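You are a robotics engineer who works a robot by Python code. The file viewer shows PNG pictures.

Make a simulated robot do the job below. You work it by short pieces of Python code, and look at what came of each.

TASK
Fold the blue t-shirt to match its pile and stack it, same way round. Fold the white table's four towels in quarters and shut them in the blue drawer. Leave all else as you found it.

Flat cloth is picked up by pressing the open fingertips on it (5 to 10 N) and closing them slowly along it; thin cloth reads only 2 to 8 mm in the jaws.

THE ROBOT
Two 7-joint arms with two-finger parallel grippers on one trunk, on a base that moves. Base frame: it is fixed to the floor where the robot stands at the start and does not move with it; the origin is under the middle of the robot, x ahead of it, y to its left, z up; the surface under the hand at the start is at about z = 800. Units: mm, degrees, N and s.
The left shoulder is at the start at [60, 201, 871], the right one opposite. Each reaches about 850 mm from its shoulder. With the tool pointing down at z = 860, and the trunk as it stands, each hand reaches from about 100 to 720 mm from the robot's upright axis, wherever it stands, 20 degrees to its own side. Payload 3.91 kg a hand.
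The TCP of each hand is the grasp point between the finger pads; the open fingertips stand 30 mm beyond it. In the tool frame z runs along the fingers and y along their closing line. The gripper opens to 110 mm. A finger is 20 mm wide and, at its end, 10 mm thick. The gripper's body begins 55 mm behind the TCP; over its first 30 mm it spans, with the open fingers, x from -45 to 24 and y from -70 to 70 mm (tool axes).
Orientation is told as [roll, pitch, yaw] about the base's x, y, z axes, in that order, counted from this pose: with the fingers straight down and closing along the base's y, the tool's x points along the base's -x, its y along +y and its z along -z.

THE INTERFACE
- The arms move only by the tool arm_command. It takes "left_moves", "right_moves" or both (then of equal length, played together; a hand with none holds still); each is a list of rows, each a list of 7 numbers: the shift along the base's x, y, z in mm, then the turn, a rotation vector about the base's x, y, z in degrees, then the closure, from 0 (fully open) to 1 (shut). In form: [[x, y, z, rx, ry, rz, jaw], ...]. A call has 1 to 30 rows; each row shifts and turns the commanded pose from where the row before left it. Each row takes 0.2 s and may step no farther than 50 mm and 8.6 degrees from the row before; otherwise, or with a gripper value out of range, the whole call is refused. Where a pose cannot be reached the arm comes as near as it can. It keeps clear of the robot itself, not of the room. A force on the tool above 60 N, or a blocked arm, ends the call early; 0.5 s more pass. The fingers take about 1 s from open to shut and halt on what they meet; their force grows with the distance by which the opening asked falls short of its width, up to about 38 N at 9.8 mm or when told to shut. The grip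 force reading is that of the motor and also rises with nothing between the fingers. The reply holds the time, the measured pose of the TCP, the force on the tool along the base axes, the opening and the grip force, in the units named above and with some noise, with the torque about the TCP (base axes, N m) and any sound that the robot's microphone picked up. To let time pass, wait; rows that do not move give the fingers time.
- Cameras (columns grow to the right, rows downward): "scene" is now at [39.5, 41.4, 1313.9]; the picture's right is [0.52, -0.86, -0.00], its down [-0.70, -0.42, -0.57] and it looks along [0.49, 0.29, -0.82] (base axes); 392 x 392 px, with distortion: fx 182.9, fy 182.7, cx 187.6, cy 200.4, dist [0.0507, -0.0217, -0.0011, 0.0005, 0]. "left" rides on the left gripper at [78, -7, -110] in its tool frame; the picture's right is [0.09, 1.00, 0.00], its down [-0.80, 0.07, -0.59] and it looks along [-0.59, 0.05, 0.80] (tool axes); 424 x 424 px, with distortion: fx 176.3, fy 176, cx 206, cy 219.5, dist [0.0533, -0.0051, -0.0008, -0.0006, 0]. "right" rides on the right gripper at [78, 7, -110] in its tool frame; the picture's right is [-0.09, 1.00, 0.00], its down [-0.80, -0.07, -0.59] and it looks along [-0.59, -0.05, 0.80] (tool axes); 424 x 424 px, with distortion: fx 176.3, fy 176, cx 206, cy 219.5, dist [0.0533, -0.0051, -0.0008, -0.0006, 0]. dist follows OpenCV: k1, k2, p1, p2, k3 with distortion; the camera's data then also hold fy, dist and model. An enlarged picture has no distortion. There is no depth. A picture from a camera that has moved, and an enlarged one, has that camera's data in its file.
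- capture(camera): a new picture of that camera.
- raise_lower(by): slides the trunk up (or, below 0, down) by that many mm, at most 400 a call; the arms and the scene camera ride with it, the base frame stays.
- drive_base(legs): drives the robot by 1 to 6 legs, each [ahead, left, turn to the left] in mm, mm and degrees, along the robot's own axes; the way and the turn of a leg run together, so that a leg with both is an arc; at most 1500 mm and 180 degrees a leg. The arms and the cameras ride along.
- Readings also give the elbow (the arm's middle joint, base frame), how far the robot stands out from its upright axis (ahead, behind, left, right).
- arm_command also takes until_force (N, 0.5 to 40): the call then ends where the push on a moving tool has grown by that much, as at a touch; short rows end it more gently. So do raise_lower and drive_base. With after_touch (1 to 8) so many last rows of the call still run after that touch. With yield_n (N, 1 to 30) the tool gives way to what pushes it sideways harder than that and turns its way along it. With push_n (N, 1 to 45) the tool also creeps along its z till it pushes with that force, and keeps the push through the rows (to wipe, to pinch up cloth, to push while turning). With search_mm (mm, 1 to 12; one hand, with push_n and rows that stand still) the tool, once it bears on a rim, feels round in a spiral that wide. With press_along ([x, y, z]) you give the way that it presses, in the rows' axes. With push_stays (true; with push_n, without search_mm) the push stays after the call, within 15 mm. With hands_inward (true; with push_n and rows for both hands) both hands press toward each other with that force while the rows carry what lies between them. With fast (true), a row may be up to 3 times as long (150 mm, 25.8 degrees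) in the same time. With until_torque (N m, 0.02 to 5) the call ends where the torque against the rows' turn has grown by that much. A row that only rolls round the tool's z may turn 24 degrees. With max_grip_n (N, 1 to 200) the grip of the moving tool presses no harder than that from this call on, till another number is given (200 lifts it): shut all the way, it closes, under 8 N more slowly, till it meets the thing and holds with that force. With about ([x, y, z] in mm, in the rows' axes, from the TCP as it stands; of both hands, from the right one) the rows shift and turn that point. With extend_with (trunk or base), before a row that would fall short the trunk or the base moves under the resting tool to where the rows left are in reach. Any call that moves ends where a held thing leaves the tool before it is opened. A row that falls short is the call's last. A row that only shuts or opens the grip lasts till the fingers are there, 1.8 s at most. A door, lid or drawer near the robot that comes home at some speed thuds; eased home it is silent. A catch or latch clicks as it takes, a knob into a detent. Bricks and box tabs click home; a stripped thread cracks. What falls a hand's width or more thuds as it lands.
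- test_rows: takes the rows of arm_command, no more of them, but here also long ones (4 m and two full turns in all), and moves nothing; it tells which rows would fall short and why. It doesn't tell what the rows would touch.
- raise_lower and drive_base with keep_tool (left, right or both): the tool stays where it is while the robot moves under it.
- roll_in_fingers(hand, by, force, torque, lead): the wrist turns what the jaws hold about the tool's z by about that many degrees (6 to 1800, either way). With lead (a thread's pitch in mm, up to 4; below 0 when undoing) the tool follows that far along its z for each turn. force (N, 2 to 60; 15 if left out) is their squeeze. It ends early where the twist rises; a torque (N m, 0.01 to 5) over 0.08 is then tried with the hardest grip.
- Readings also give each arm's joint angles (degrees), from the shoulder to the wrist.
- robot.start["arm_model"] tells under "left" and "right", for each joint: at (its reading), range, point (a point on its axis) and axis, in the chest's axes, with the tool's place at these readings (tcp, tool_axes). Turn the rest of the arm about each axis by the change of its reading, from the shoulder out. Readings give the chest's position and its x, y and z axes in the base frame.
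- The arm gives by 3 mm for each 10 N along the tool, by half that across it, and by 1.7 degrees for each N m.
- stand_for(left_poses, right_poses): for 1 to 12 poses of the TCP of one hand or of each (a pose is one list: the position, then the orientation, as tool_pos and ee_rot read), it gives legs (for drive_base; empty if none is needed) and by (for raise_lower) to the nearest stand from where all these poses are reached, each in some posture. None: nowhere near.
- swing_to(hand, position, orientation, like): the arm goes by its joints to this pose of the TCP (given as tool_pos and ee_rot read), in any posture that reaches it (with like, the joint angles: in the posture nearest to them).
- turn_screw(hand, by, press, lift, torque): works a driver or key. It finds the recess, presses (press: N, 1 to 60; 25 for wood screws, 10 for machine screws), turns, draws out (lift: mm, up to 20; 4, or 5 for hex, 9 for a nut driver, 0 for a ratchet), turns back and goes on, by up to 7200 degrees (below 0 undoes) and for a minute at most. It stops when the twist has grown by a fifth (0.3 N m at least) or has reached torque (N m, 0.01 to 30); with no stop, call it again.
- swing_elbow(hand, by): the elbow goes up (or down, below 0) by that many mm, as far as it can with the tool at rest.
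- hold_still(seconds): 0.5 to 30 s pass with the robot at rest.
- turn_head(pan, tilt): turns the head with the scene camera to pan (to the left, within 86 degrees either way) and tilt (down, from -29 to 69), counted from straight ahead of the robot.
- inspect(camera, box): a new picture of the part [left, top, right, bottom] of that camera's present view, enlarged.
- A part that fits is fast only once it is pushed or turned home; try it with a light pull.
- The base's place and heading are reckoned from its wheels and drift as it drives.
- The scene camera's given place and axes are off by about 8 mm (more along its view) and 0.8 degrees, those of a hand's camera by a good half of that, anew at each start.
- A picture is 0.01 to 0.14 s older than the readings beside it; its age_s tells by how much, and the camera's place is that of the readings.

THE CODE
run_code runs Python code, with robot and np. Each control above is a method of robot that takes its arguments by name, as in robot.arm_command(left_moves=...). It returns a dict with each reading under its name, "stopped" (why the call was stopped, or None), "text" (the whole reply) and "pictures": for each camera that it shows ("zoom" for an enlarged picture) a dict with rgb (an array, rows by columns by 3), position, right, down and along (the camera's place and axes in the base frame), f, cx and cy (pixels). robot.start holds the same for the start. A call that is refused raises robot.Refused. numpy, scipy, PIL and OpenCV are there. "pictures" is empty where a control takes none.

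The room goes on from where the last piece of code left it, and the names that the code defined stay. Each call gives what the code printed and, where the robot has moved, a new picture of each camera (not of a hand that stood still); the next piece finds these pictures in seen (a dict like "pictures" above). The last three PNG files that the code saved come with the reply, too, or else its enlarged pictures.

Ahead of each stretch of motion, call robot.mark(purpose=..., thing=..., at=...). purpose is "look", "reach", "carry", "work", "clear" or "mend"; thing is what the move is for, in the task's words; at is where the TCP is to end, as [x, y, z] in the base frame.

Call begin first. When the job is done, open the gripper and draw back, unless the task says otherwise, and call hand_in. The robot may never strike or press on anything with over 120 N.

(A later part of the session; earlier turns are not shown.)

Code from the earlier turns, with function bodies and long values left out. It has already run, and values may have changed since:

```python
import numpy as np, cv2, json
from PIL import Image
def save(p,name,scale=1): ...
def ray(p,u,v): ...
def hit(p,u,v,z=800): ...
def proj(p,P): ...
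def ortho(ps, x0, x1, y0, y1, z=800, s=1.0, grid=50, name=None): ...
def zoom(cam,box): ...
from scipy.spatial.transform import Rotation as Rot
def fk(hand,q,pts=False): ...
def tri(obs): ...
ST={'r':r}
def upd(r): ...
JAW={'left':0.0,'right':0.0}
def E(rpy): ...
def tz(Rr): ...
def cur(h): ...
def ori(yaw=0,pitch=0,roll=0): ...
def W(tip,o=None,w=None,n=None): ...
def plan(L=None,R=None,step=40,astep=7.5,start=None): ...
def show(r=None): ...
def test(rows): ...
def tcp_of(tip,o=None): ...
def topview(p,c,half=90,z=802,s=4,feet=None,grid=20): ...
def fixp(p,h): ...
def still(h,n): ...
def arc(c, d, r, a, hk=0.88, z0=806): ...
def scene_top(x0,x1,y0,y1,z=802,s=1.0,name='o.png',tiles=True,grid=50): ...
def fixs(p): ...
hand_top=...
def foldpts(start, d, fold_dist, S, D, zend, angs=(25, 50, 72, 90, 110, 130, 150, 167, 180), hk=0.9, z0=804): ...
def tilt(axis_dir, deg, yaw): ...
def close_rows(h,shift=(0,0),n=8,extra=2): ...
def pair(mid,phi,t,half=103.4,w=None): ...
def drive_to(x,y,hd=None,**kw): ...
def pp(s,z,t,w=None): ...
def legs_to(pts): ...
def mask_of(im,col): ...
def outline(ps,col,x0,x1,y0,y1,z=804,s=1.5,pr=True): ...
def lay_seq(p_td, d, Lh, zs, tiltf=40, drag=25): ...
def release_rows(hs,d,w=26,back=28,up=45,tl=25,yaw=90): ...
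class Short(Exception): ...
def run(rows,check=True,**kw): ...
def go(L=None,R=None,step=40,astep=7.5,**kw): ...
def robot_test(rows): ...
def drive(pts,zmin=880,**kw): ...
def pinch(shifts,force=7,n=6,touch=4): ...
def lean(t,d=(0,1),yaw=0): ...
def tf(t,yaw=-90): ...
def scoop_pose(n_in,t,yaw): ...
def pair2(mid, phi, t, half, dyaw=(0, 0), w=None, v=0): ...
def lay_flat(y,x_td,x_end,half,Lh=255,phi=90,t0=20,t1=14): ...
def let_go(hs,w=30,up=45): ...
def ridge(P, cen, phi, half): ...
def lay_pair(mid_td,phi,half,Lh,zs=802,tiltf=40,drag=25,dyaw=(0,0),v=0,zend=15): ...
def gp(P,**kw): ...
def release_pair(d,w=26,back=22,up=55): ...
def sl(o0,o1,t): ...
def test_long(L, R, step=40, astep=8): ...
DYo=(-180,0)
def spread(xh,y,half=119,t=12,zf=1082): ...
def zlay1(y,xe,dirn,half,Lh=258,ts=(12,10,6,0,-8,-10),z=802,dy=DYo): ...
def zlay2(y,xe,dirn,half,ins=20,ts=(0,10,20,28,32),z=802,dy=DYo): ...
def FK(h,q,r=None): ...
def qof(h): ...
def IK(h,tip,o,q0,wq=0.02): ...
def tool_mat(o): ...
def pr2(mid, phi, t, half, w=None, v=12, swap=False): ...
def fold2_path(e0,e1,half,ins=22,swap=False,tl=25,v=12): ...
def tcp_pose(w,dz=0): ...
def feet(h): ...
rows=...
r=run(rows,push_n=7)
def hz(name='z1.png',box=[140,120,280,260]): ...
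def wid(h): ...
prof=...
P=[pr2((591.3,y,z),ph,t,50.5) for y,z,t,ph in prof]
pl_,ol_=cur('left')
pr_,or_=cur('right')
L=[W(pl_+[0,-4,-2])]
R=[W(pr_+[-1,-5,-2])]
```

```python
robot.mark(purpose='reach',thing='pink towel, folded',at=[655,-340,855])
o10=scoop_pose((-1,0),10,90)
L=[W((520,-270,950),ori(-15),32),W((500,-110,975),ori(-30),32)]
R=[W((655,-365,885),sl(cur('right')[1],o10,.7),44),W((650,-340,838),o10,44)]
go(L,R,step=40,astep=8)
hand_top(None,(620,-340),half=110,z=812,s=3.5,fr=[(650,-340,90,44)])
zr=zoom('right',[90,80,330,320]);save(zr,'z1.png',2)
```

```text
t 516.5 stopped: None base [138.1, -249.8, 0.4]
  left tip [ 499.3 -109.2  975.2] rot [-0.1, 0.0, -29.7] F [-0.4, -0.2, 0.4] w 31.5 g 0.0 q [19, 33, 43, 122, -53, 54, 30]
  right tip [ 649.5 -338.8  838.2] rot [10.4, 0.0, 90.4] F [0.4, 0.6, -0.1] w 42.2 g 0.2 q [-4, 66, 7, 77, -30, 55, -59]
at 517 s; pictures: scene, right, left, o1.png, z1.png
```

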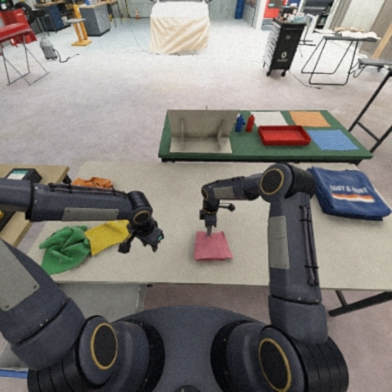

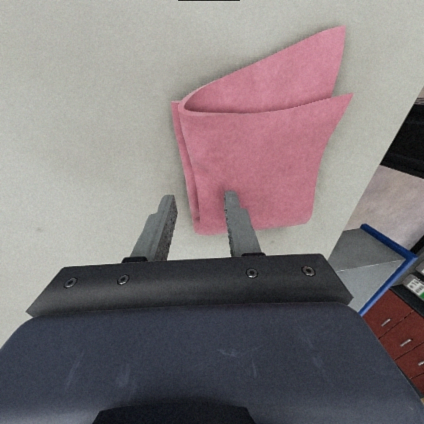

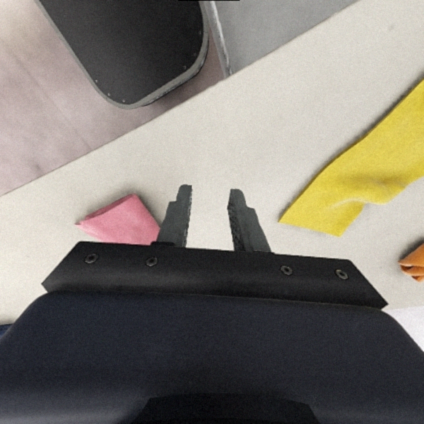

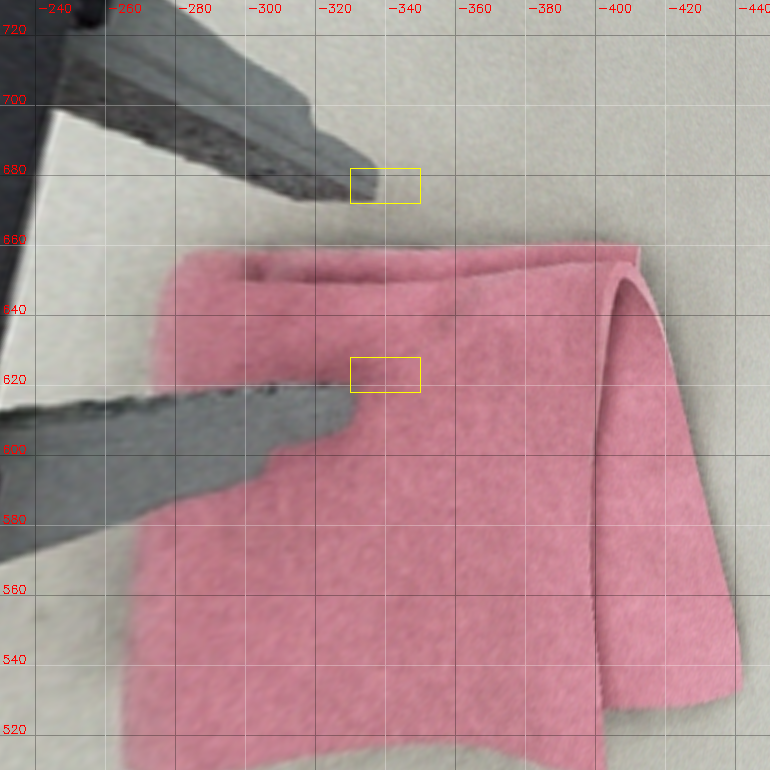

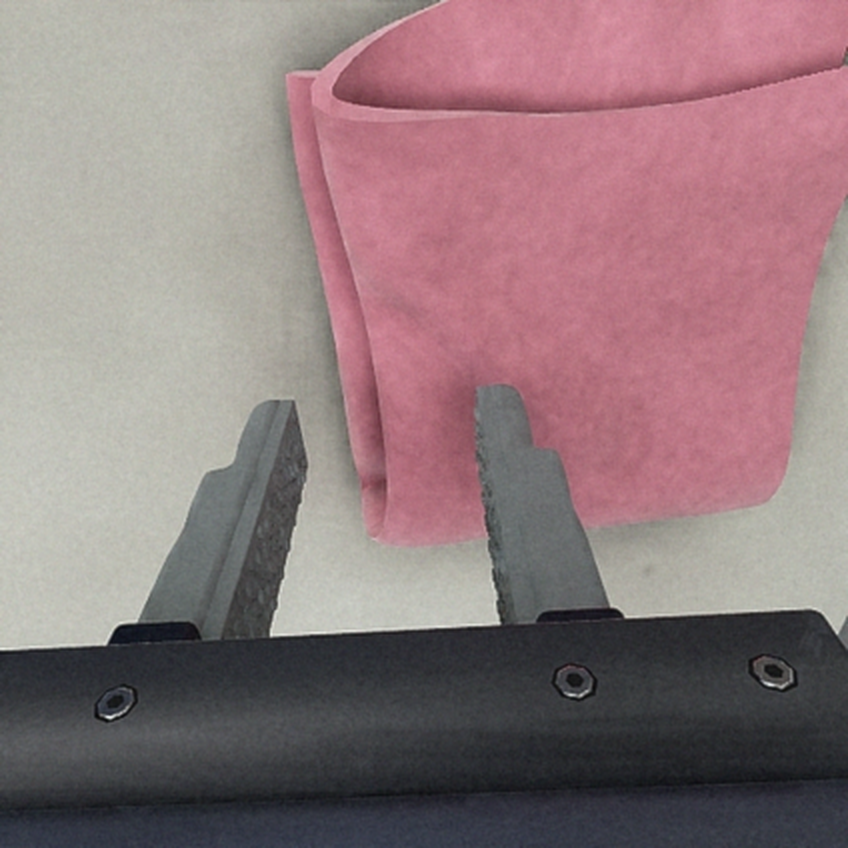

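```python
def scoop_rows(h,n_in,shift,dlean,n=7,touch=3,extra=2):
    p,o=cur(h);d=np.array([*n_in,0.]);w0=110*(1-JAW[h])
    o1=Rot.from_rotvec(np.cross([0,0,1.],-d)*np.radians(dlean))*o
    ws=[W(p+d*shift*(i/n),sl(o,o1,i/n),w0*(1-i/n),n=1) for i in range(1,n+1)]
    rows=plan(ws if h=='left' else None,ws if h=='right' else None)[h]
    return still(h,touch)+rows+[[0,0,0,0,0,0,1.0]]*extra
robot.mark(purpose='reach',thing='pink towel, folded',at=[651,-340,838])
go(None,[W((646.5,-340,811),o10,44,n=2)],step=20)
r=run({'right':scoop_rows('right',(-1,0),15,8,extra=1)},push_n=7);show(r)
zr=zoom('right',[130,110,290,270]);save(zr,'z0.png',2)
if wid('right')>3:
    robot.mark(purpose='carry',thing='pink towel, folded',at=[625,-340,875])
    go(None,[W(cur('right')[0]+[-8,0,35])],step=15)
    zr=zoom('right',[90,60,330,300]);save(zr,'z1.png',2)
    zs=zoom('scene',[180,210,250,280]);save(zs,'z2.png',2)
```

```text
t 517.4 stopped: None base [138.1, -249.8, 0.4]
  left tip [ 499.3 -109.2  975.2] rot [-0.1, 0.0, -29.7] F [-0.3, -0.1, 0.4] w 31.5 g 0.0 q [19, 33, 43, 122, -53, 54, 30]
  right tip [ 646.4 -340.7  811.9] rot [10.0, 0.0, 89.9] F [0.4, 0.3, 1.5] w 42.5 g 0.3 q [-4, 68, 6, 77, -31, 52, -58]
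t 519.7 stopped: None base [138.1, -249.8, 0.4]
  left tip [ 499.4 -109.2  974.9] rot [-0.1, 0.0, -29.7] F [-0.1, -0.1, 0.4] w 31.5 g 0.1 q [19, 33, 43, 122, -53, 54, 30]
  right tip [ 633.3 -340.1  814. ] rot [17.6, -0.1, 89.6] F [2.5, 1.1, 9.1] w 8.0 g 37.7 q [-2, 71, 8, 72, -28, 61, -62]
t 520.9 stopped: None base [138.1, -249.8, 0.4]
  left tip [ 499.4 -109.2  975.3] rot [-0.1, 0.0, -29.7] F [-0.2, -0.1, 0.4] w 31.5 g 0.1 q [19, 33, 43, 122, -53, 54, 30]
  right tip [ 623.3 -340.4  845.1] rot [17.7, 0.0, 89.7] F [0.2, 0.6, -0.1] w 7.2 g 34.5 q [-3, 66, 8, 76, -27, 62, -60]
at 521 s; pictures: scene, right, z0.png, z1.png, z2.png
```

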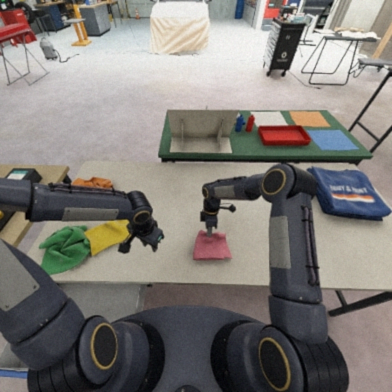

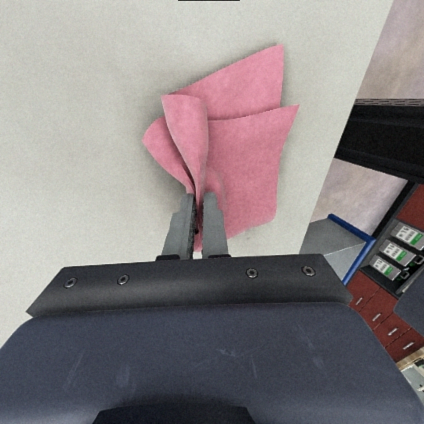

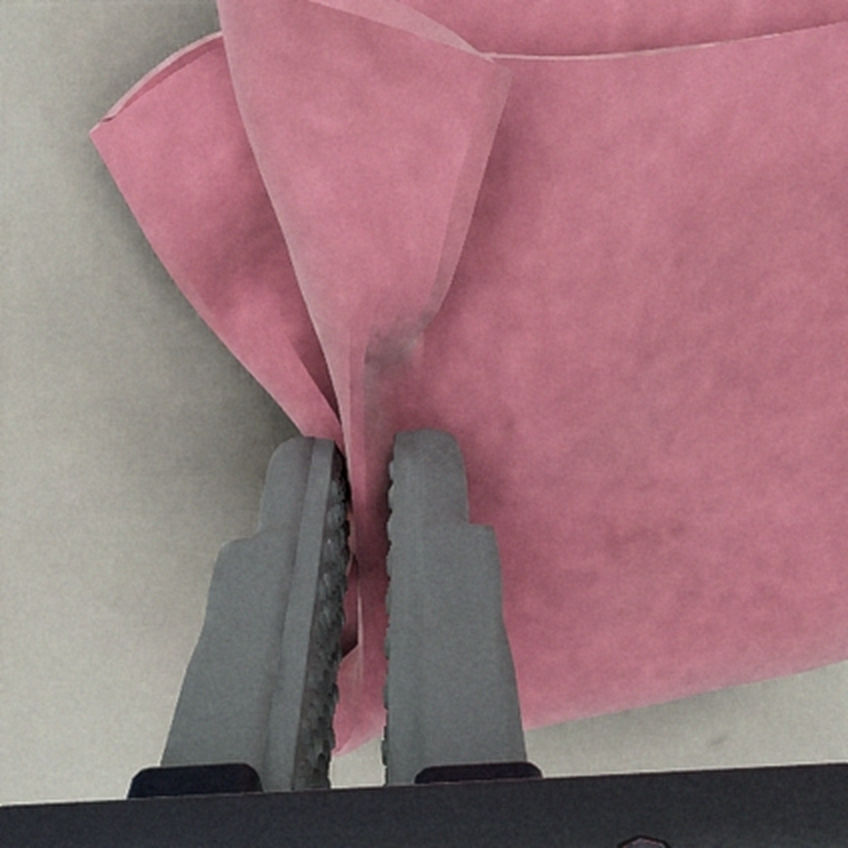

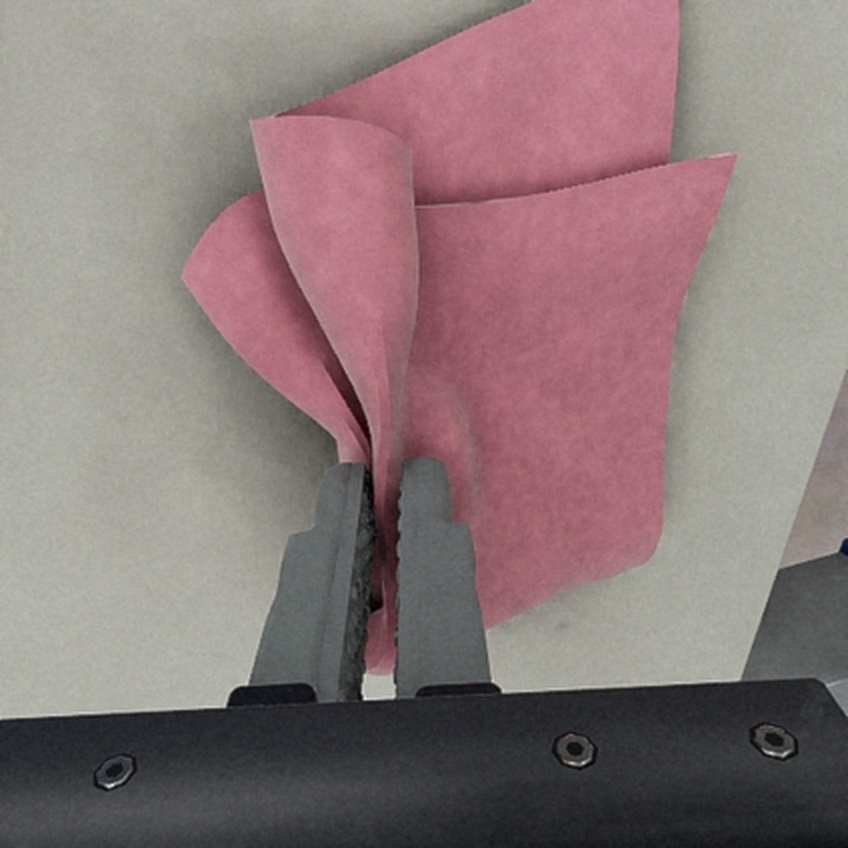

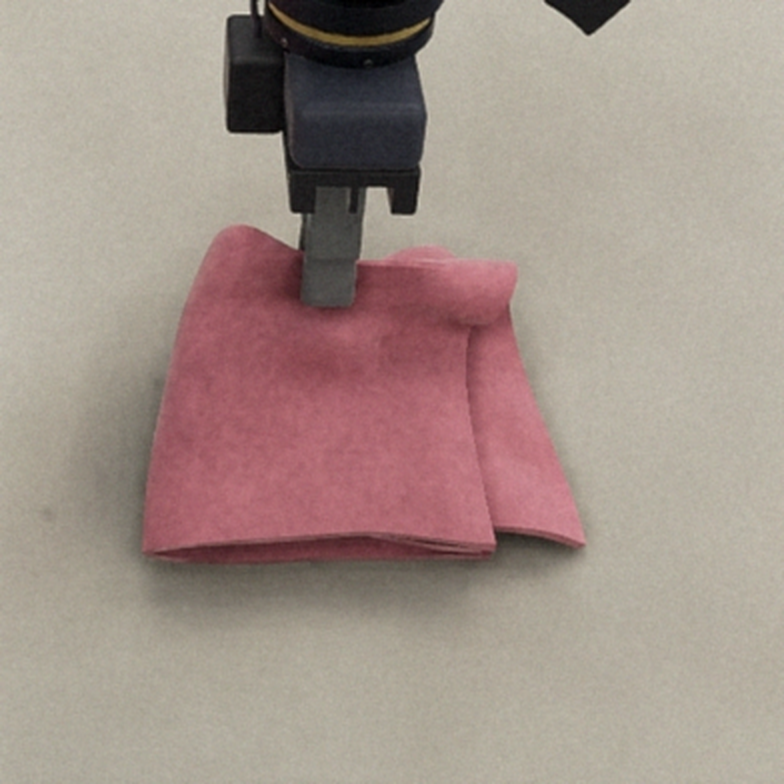

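```python
go(None,[W((600,-340,885),scoop_pose((-1,0),12,90)),W((565,-338,925),scoop_pose((-1,0),5,90)),W((550,-330,965),ori(85))],step=20,astep=5)
zr=zoom('right',[90,40,330,280]);save(zr,'z1.png',2)
zs=zoom('scene',[175,215,265,305]);save(zs,'z2.png',2)
zl=zoom('left',[0,150,200,350]);save(zl,'z0.png',2)
```

```text
t 523.2 stopped: None base [138.1, -249.8, 0.4]
  left tip [ 499.6 -109.3  975.1] rot [-0.1, 0.0, -29.7] F [-0.3, 0.1, 0.0] w 31.5 g 0.0 q [19, 33, 43, 122, -53, 54, 30]
  right tip [ 549.9 -330.5  965.2] rot [0.3, -0.2, 85.3] F [0.7, 0.1, -0.6] w 7.0 g 33.4 q [-15, 36, 6, 110, -32, 46, -40]
at 524 s; pictures: scene, right, z1.png, z2.png, z0.png
```

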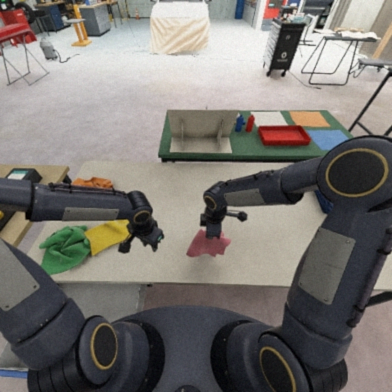

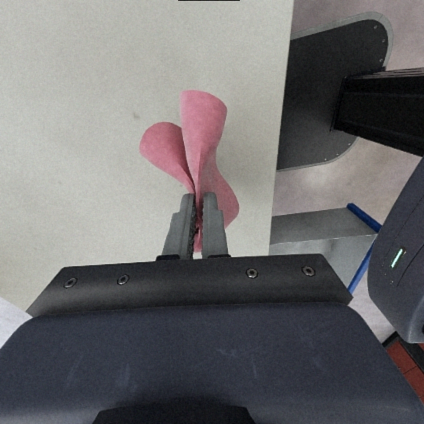

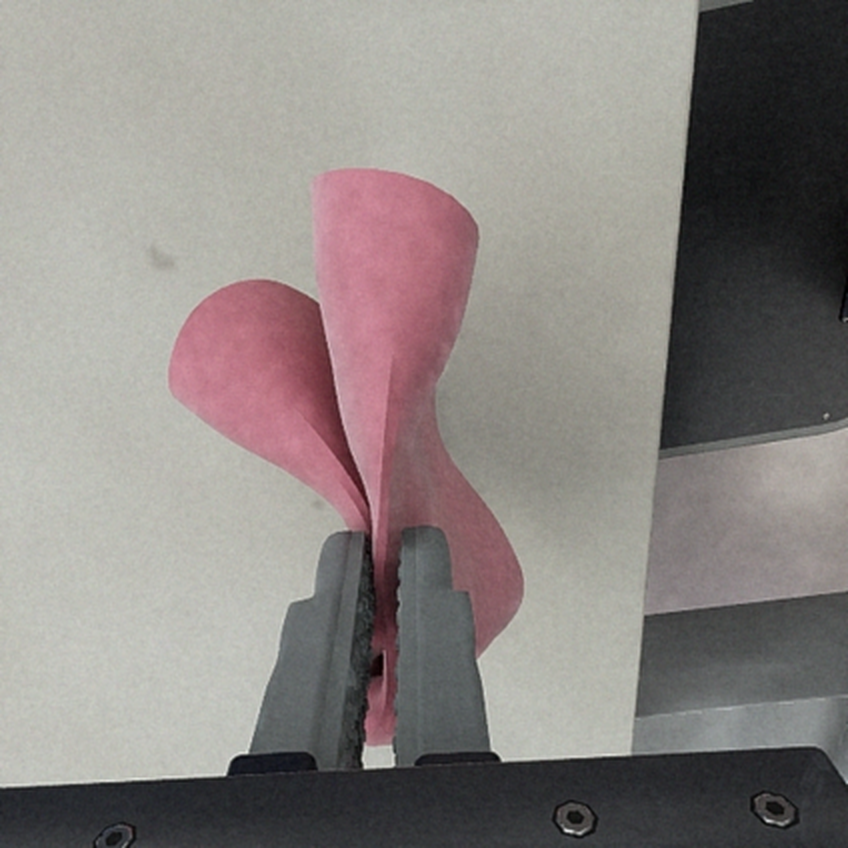

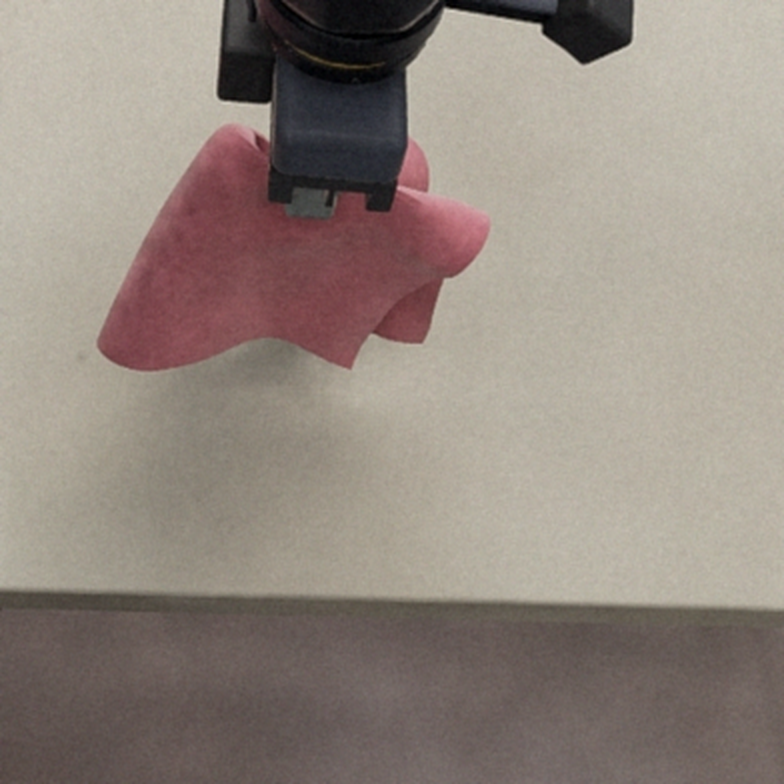

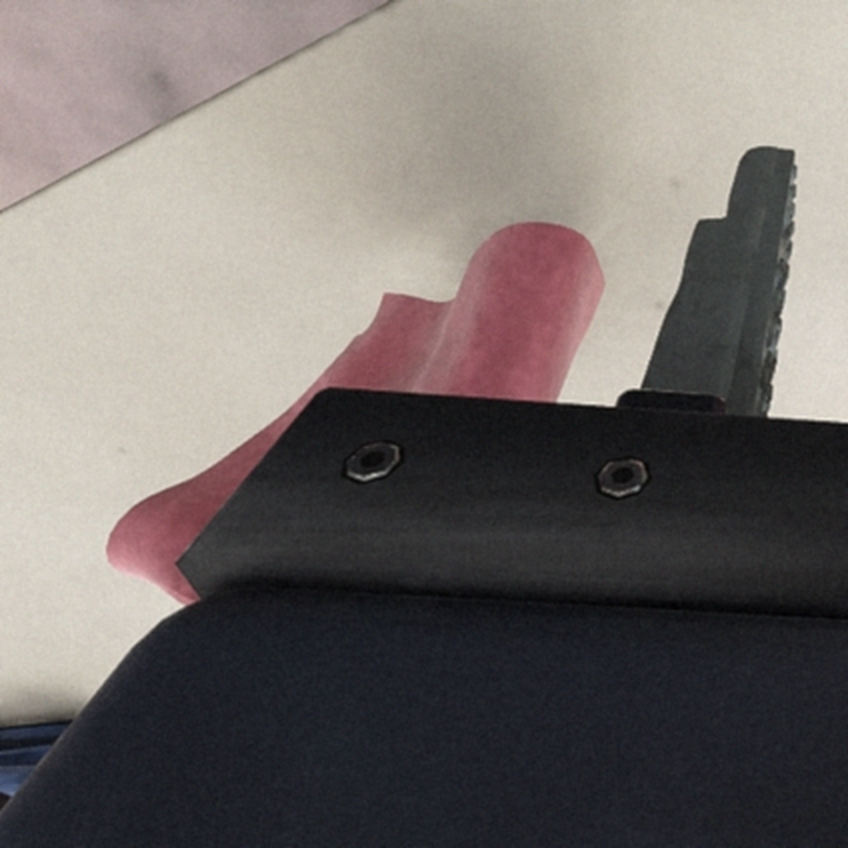

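```python
def base(): 
    return np.array([v for k,v in ST['r'].items() if k.startswith('base') and np.size(v)==3][0],float)
print([k for k in ST['r'] if 'base' in k], [ (k,v) for k,v in ST['r'].items() if 'stand' in k or 'out' in k])
def lay_q(x,y_td,sg,zs,Lh=128,drag=18,tf_=32,yaw=0):
    tot=Lh-4+drag
    prof=[(0,Lh+18,0),(4,Lh-2,3),(26,Lh-12,9),(.52*tot,.66*Lh,.55*tf_),(.82*tot,.34*Lh,.85*tf_),(tot,20,tf_)]
    return [W((x,y_td+sg*s,zs+z),tilt((0,sg),t,yaw)) for s,z,t in prof]
for by in (150,200,250):
    off=np.array([138.1-26,-249.8-by,0])
    Q=lay_q(320,362,-1,644)
    R=[W(np.array([320,362,965])+off,ori(0))]+[W(w['tip']+off,w['o']) for w in Q]
    L=[W((138+380,-250+340,1000),ori(-20))]+[W(None)]*len(Q)
    print(by,test_long(L,R)[:500])
    print(IK('right',R[-1]['tip'],R[-1]['o'],qof('right')),IK('right',R[1]['tip'],R[1]['o'],qof('right')))
```

```text
[] [("right joints allow a turn about the tool's z of", [290.0, -150.0]), ('stands out', [470.0, 290.0, 430.0, 310.0])]
150 every row is in reach
(array([  6.,  95.,  12., 106.,  -0., -19.,  -6.]), np.float64(0.0), array([ 533., -470., 1107.])) (array([-65.,  83., -13.,  83.,   7.,  32.,  56.]), np.float64(0.0), array([ 338., -175., 1289.]))
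200 every row is in reach
(array([ 15.,  92.,  10., 109.,  -5., -18., -10.]), np.float64(0.0), array([ 525., -526., 1107.])) (array([-64.,  79., -15.,  93.,  11.,  25.,  48.]), np.float64(0.0), array([ 342., -188., 1307.]))
250 every row is in reach
(array([ 24.,  88.,   9., 111., -10., -14., -14.]), np.float64(0.0), array([ 507., -580., 1110.])) (array([-62.,  76., -17., 103.,  16.,  19.,  40.]), np.float64(0.0), array([ 354., -203., 1320.]))
at 525 s; pictures: scene
```

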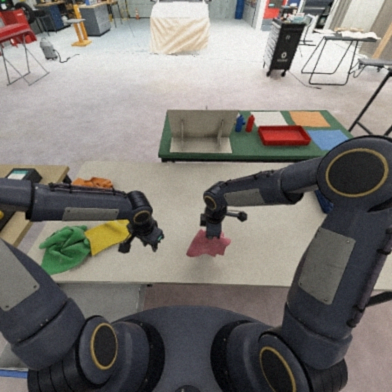

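```python
def base(): return np.array(ST['r']['robot x, y, heading'],float)
robot.mark(purpose='carry',thing='pink towel, folded',at=[320,230,980])
go([W((138+380,-250+290,1000),ori(-25))],[W((138+300,-250+30,955),ori(0))],step=35,astep=7.5)
drive([(26,200,0)])
scene_top(130,480,-80,440,z=646,s=1.8)
```

```text
t 528.1 stopped: None base [138.1, -249.8, 0.4]
  left tip [517.   39.1 999.8] rot [-0.2, 0.1, -25.2] F [-0.2, 0.0, -0.1] w 31.5 g 0.1 q [44, 21, 43, 117, -43, 55, -1]
  right tip [ 438.4 -219.2  955.4] rot [-0.3, 0.4, -0.1] F [0.2, 0.0, -0.6] w 7.0 g 33.0 q [-54, 42, -12, 118, -11, 36, 53]
t 530.8 stopped: None base [30.5, 217.0, -0.3]
  left tip [ 408.7  498.  1000.6] rot [-0.3, 0.0, -25.6] F [-0.2, 0.4, 0.2] w 31.5 g 0.1 q [44, 21, 43, 117, -43, 55, -1]
  right tip [328.7 240.1 955.5] rot [-0.4, 0.3, -0.4] F [0.0, 0.0, -0.5] w 7.0 g 33.4 q [-54, 42, -12, 118, -11, 36, 53]
at 531 s; pictures: scene, right, left, o.png
```

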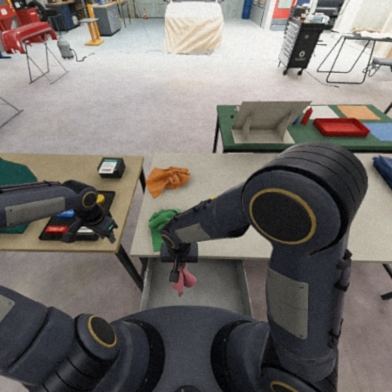

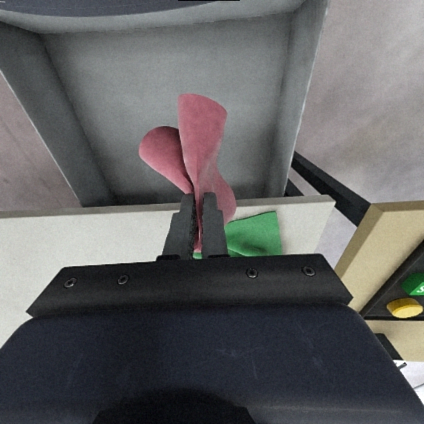

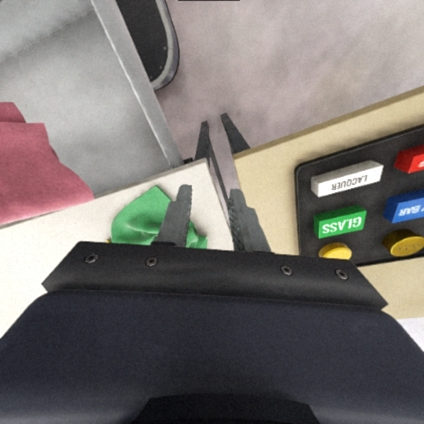

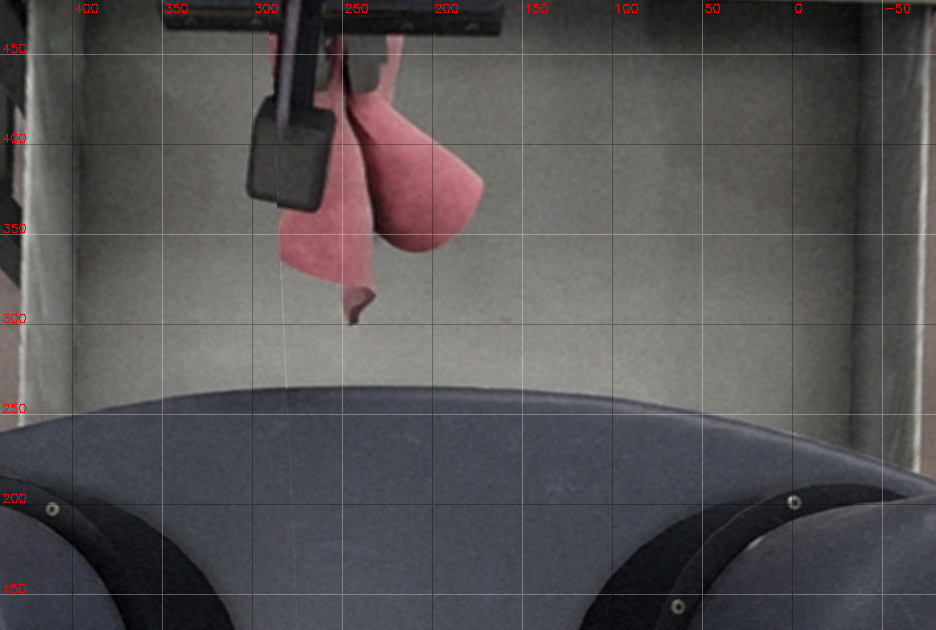

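```python
robot.mark(purpose='carry',thing='pink towel, folded',at=[322,190,690])
Q=lay_q(322,352,-1,644,Lh=130,drag=22)
go(None,[W((324,315,880),ori(0))]+Q,step=25,astep=6)
zr=zoom('right',[110,40,390,320]);save(zr,'z1.png',2)
hand_top(None,(320,270),half=130,z=655,s=3)
```

```text
t 536.8 stopped: None base [30.6, 217.4, -0.3]
  left tip [ 409.4  497.5 1000.6] rot [-0.2, 0.1, -25.6] F [0.0, -0.1, -0.3] w 31.5 g 0.0 q [44, 21, 43, 117, -43, 55, -1]
  right tip [322.3 201.9 663.5] rot [32.0, 0.2, 0.2] F [0.5, 0.2, 1.5] w 6.8 g 32.3 q [1, 89, -6, 110, -46, -26, 42]
at 537 s; pictures: scene, right, z1.png, o1.png
```

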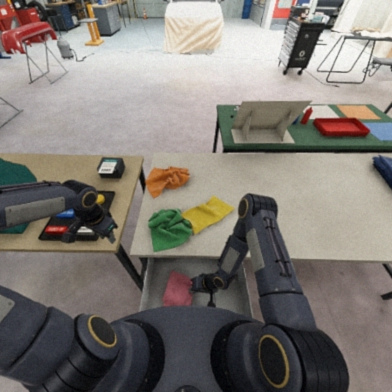

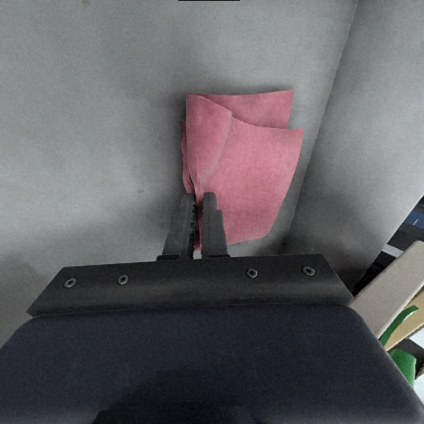

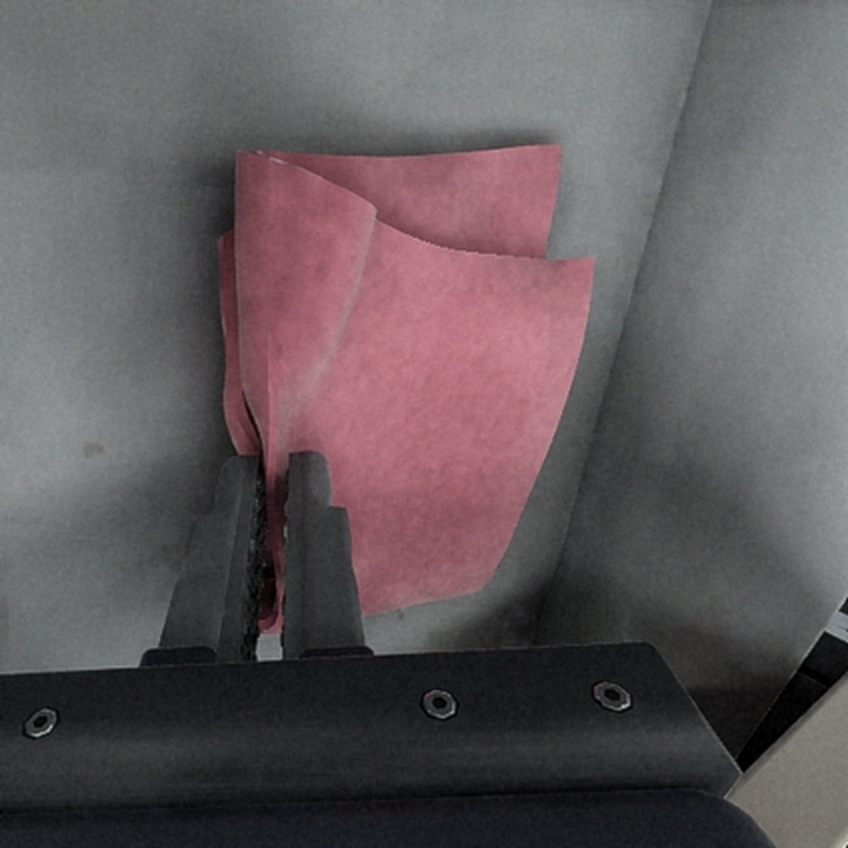

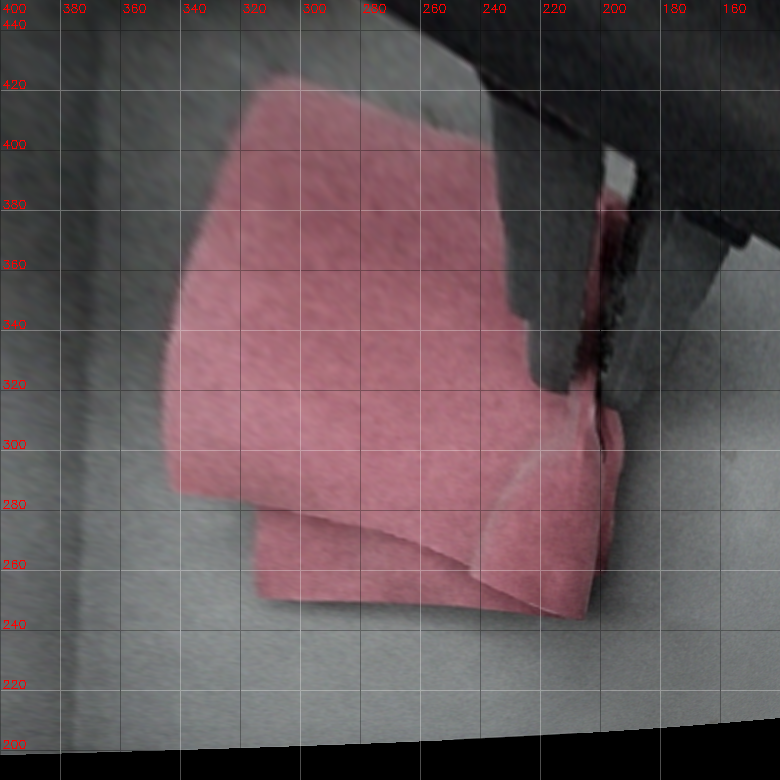

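```python
robot.mark(purpose='clear',thing='pink towel',at=[322,170,810])
p,o=cur('right')
R=[W(p+[0,0,1.2],None,18),W(p+[0,0,2.4],None,30),W(p+[0,0,3.6],None,30),W(p+[0,-24,12],tilt((0,-1),28,0),30,n=2),W(p+[0,-28,60],tilt((0,-1),15,0),32),W(p+[0,-20,130],tilt((0,-1),6,0),32)]
go(None,R,step=30,astep=6)
zr=zoom('right',[150,60,390,300]);save(zr,'z1.png',2)
hand_top(None,(320,270),half=130,z=655,s=3)
scene_top(200,450,130,410,z=655,s=3)
```

```text
t 539.6 stopped: None base [30.6, 217.4, -0.3]
  left tip [ 409.7  497.6 1000.5] rot [-0.2, 0.1, -25.6] F [0.1, 0.2, 0.0] w 31.5 g 0.1 q [44, 21, 43, 117, -43, 55, -1]
  right tip [322.1 182.5 793.7] rot [6.2, -0.2, -0.2] F [0.6, 0.1, -0.1] w 32.8 g 0.1 q [-37, 66, -14, 126, -16, -4, 46]
at 540 s; pictures: scene, right, z1.png, o1.png, o.png
```

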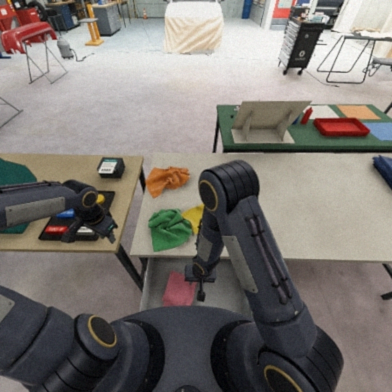

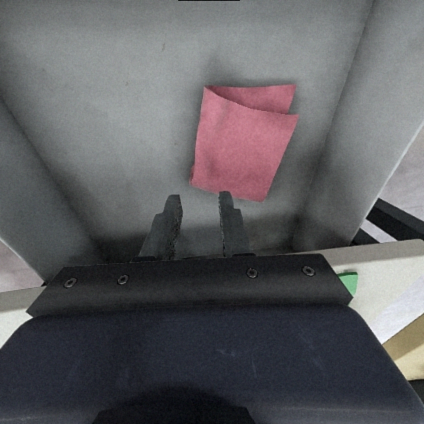

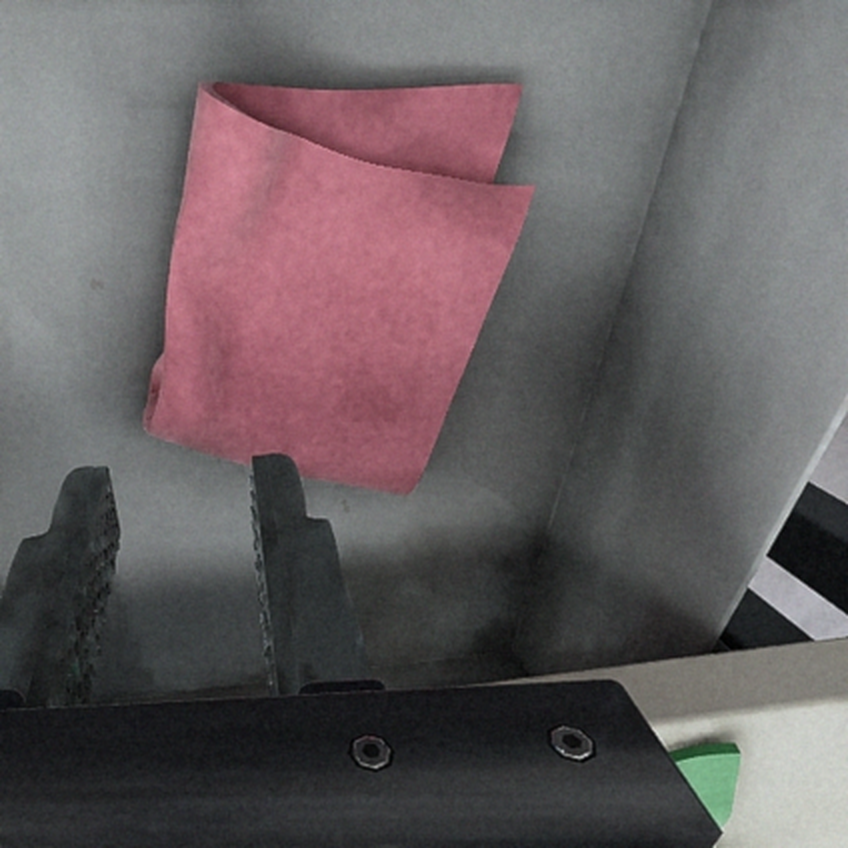

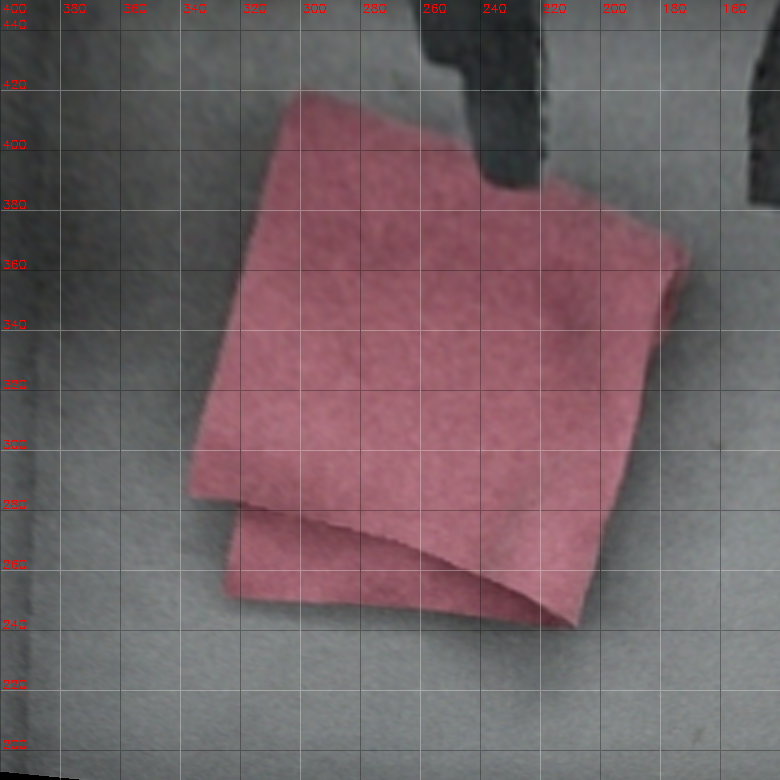

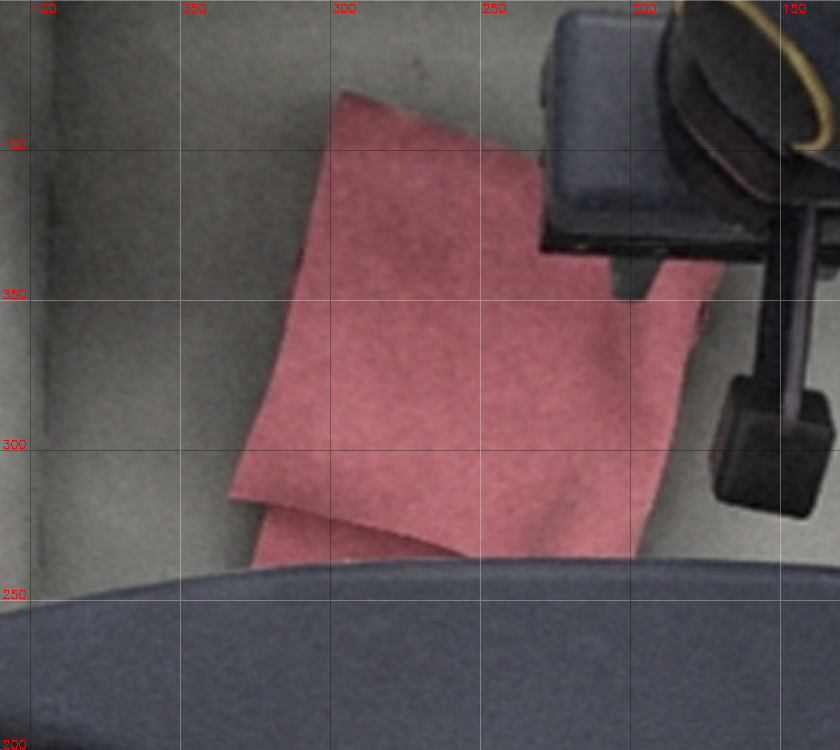

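```python
robot.mark(purpose='reach',thing='yellow towel',at=[470,30,960])
go([W((440,450,990),ori(-45)),W((480,380,965),ori(-75))],[W((335,140,880),ori(8)),W((470,20,935),ori(40))],step=40,astep=7.5)
scene_top(430,1100,-120,500,z=805,s=1.5)
z1=zoom('scene',[135,160,245,270]);save(z1,'z1.png',2)
```

```text
t 541.7 stopped: None base [30.6, 217.4, -0.3]
  left tip [480.1 379.3 965. ] rot [-0.2, 0.1, -74.9] F [-0.1, 0.1, 0.1] w 31.5 g 0.0 q [25, 44, 45, 105, -58, 63, -25]
  right tip [470.5  19.1 935. ] rot [0.3, 0.0, 40.2] F [0.6, -0.1, -0.3] w 32.8 g 0.1 q [-4, 36, -2, 108, -29, 41, -15]
at 542 s; pictures: scene, right, left, o.png, z1.png
```

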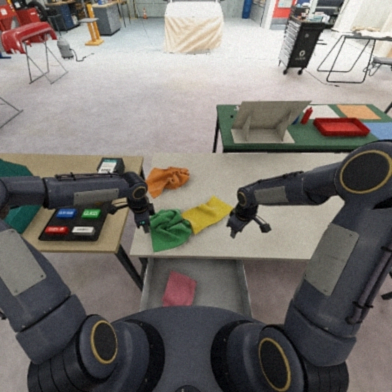

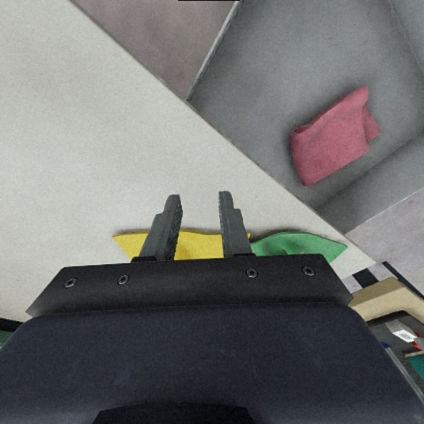

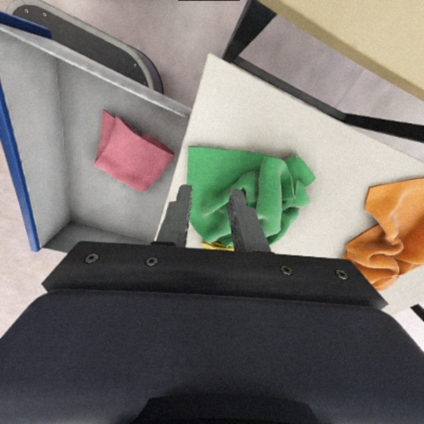

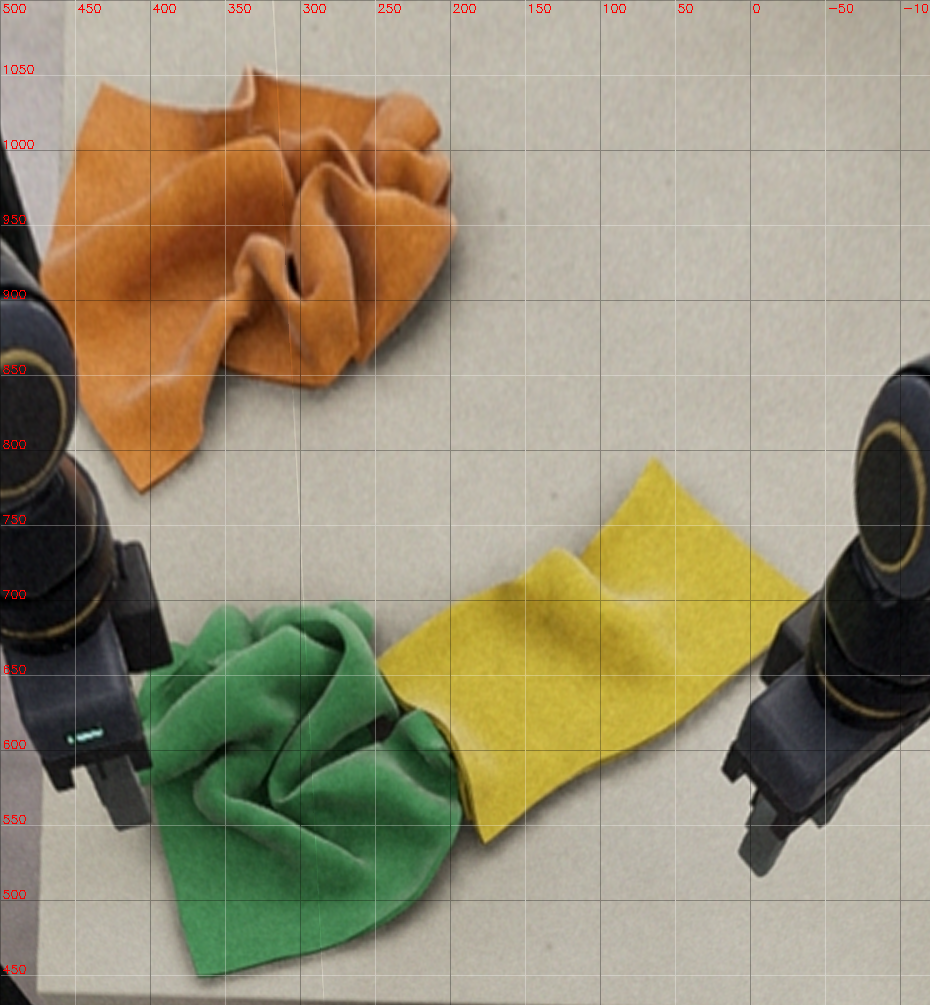

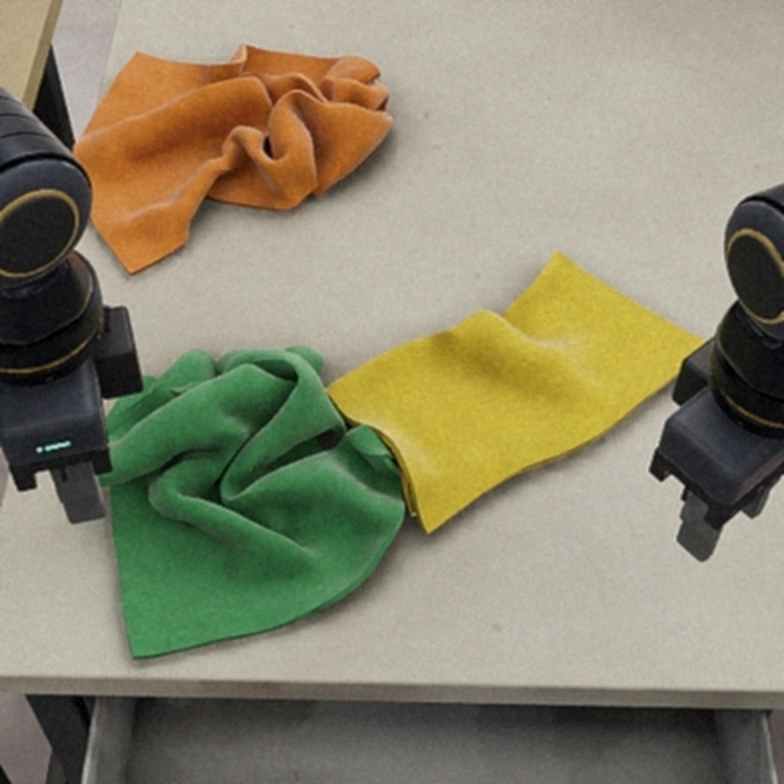

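```python
def pe(mid,edge_ang,t,half=51,w=None,v=12):
    # hands on a line at angle edge_ang (left hand at its + end); t>0: wrists toward the left-hand normal
    return pair2(mid,edge_ang,t,half,DYo,w,v)
def yel_path():
    c0=np.array([747.5,11.5]);n0=np.array([-np.sin(np.radians(48)),np.cos(np.radians(48))])
    P=[pe((*(c0+n0*6),850),48,-6,w=32),pe((*(c0+n0*6),806),48,-6),pe((*(c0+n0*17),806),48,-11),
       pe((748,-5,830),33,-8),pe((732,-55,835),22,-3),pe((712,-105,835),13,0),pe((695,-140,835),7,3)]
    e0=np.array([695,-157.]);d=np.array([-np.sin(np.radians(6)),np.cos(np.radians(6))])
    for s,z,t in [(45,865,3),(75,895,5),(120,912,8),(170,910,13),(215,886,20),(245,854,24),(262,826,26)]:
        P.append(pe((*(e0+d*s),z),6,t))
    return P
def offP(P,off): return [[W(w['tip']+off,w['o'],w['w']) for w in p] for p in P]
b=base()
for by in (-30,-60,-90):
    P=offP(yel_path(),np.array([b[0]-165,b[1]-by,0]))
    print(by,test_long([p[0] for p in P],[p[1] for p in P])[:600])
```

```text
-30 every row is in reach
-60 every row is in reach
-90 every row is in reach
at 542 s; pictures: scene
```

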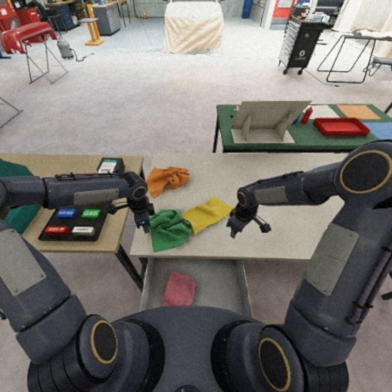

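```python
robot.mark(purpose='reach',thing='yellow towel: short edge',at=[745,15,880])
drive([(158,-45,0)])
scene_top(480,850,-120,300,z=805,s=2)
P_,cen,cor=outline(ST['top'],'yellow',480,850,-120,300,z=806)
```

```text
t 543.8 stopped: None base [155.3, -46.3, -0.1]
  left tip [604.4 121.8 965.5] rot [-0.1, 0.0, -74.6] F [-0.2, 0.1, 0.1] w 31.5 g 0.0 q [25, 44, 46, 105, -58, 63, -24]
  right tip [ 596.8 -237.9  935.7] rot [-0.1, 0.1, 40.3] F [-0.1, 0.6, -0.1] w 32.8 g 0.0 q [-4, 36, -2, 108, -30, 40, -15]
yellow centre [664.9 107. ] area 33694 rect [156. 273.] 35.4 corners [[540.0, 180.0], [700.0, -40.0], [792.0, 68.0], [654.0, 254.0]]
at 544 s; pictures: scene, right, left, o.png
```

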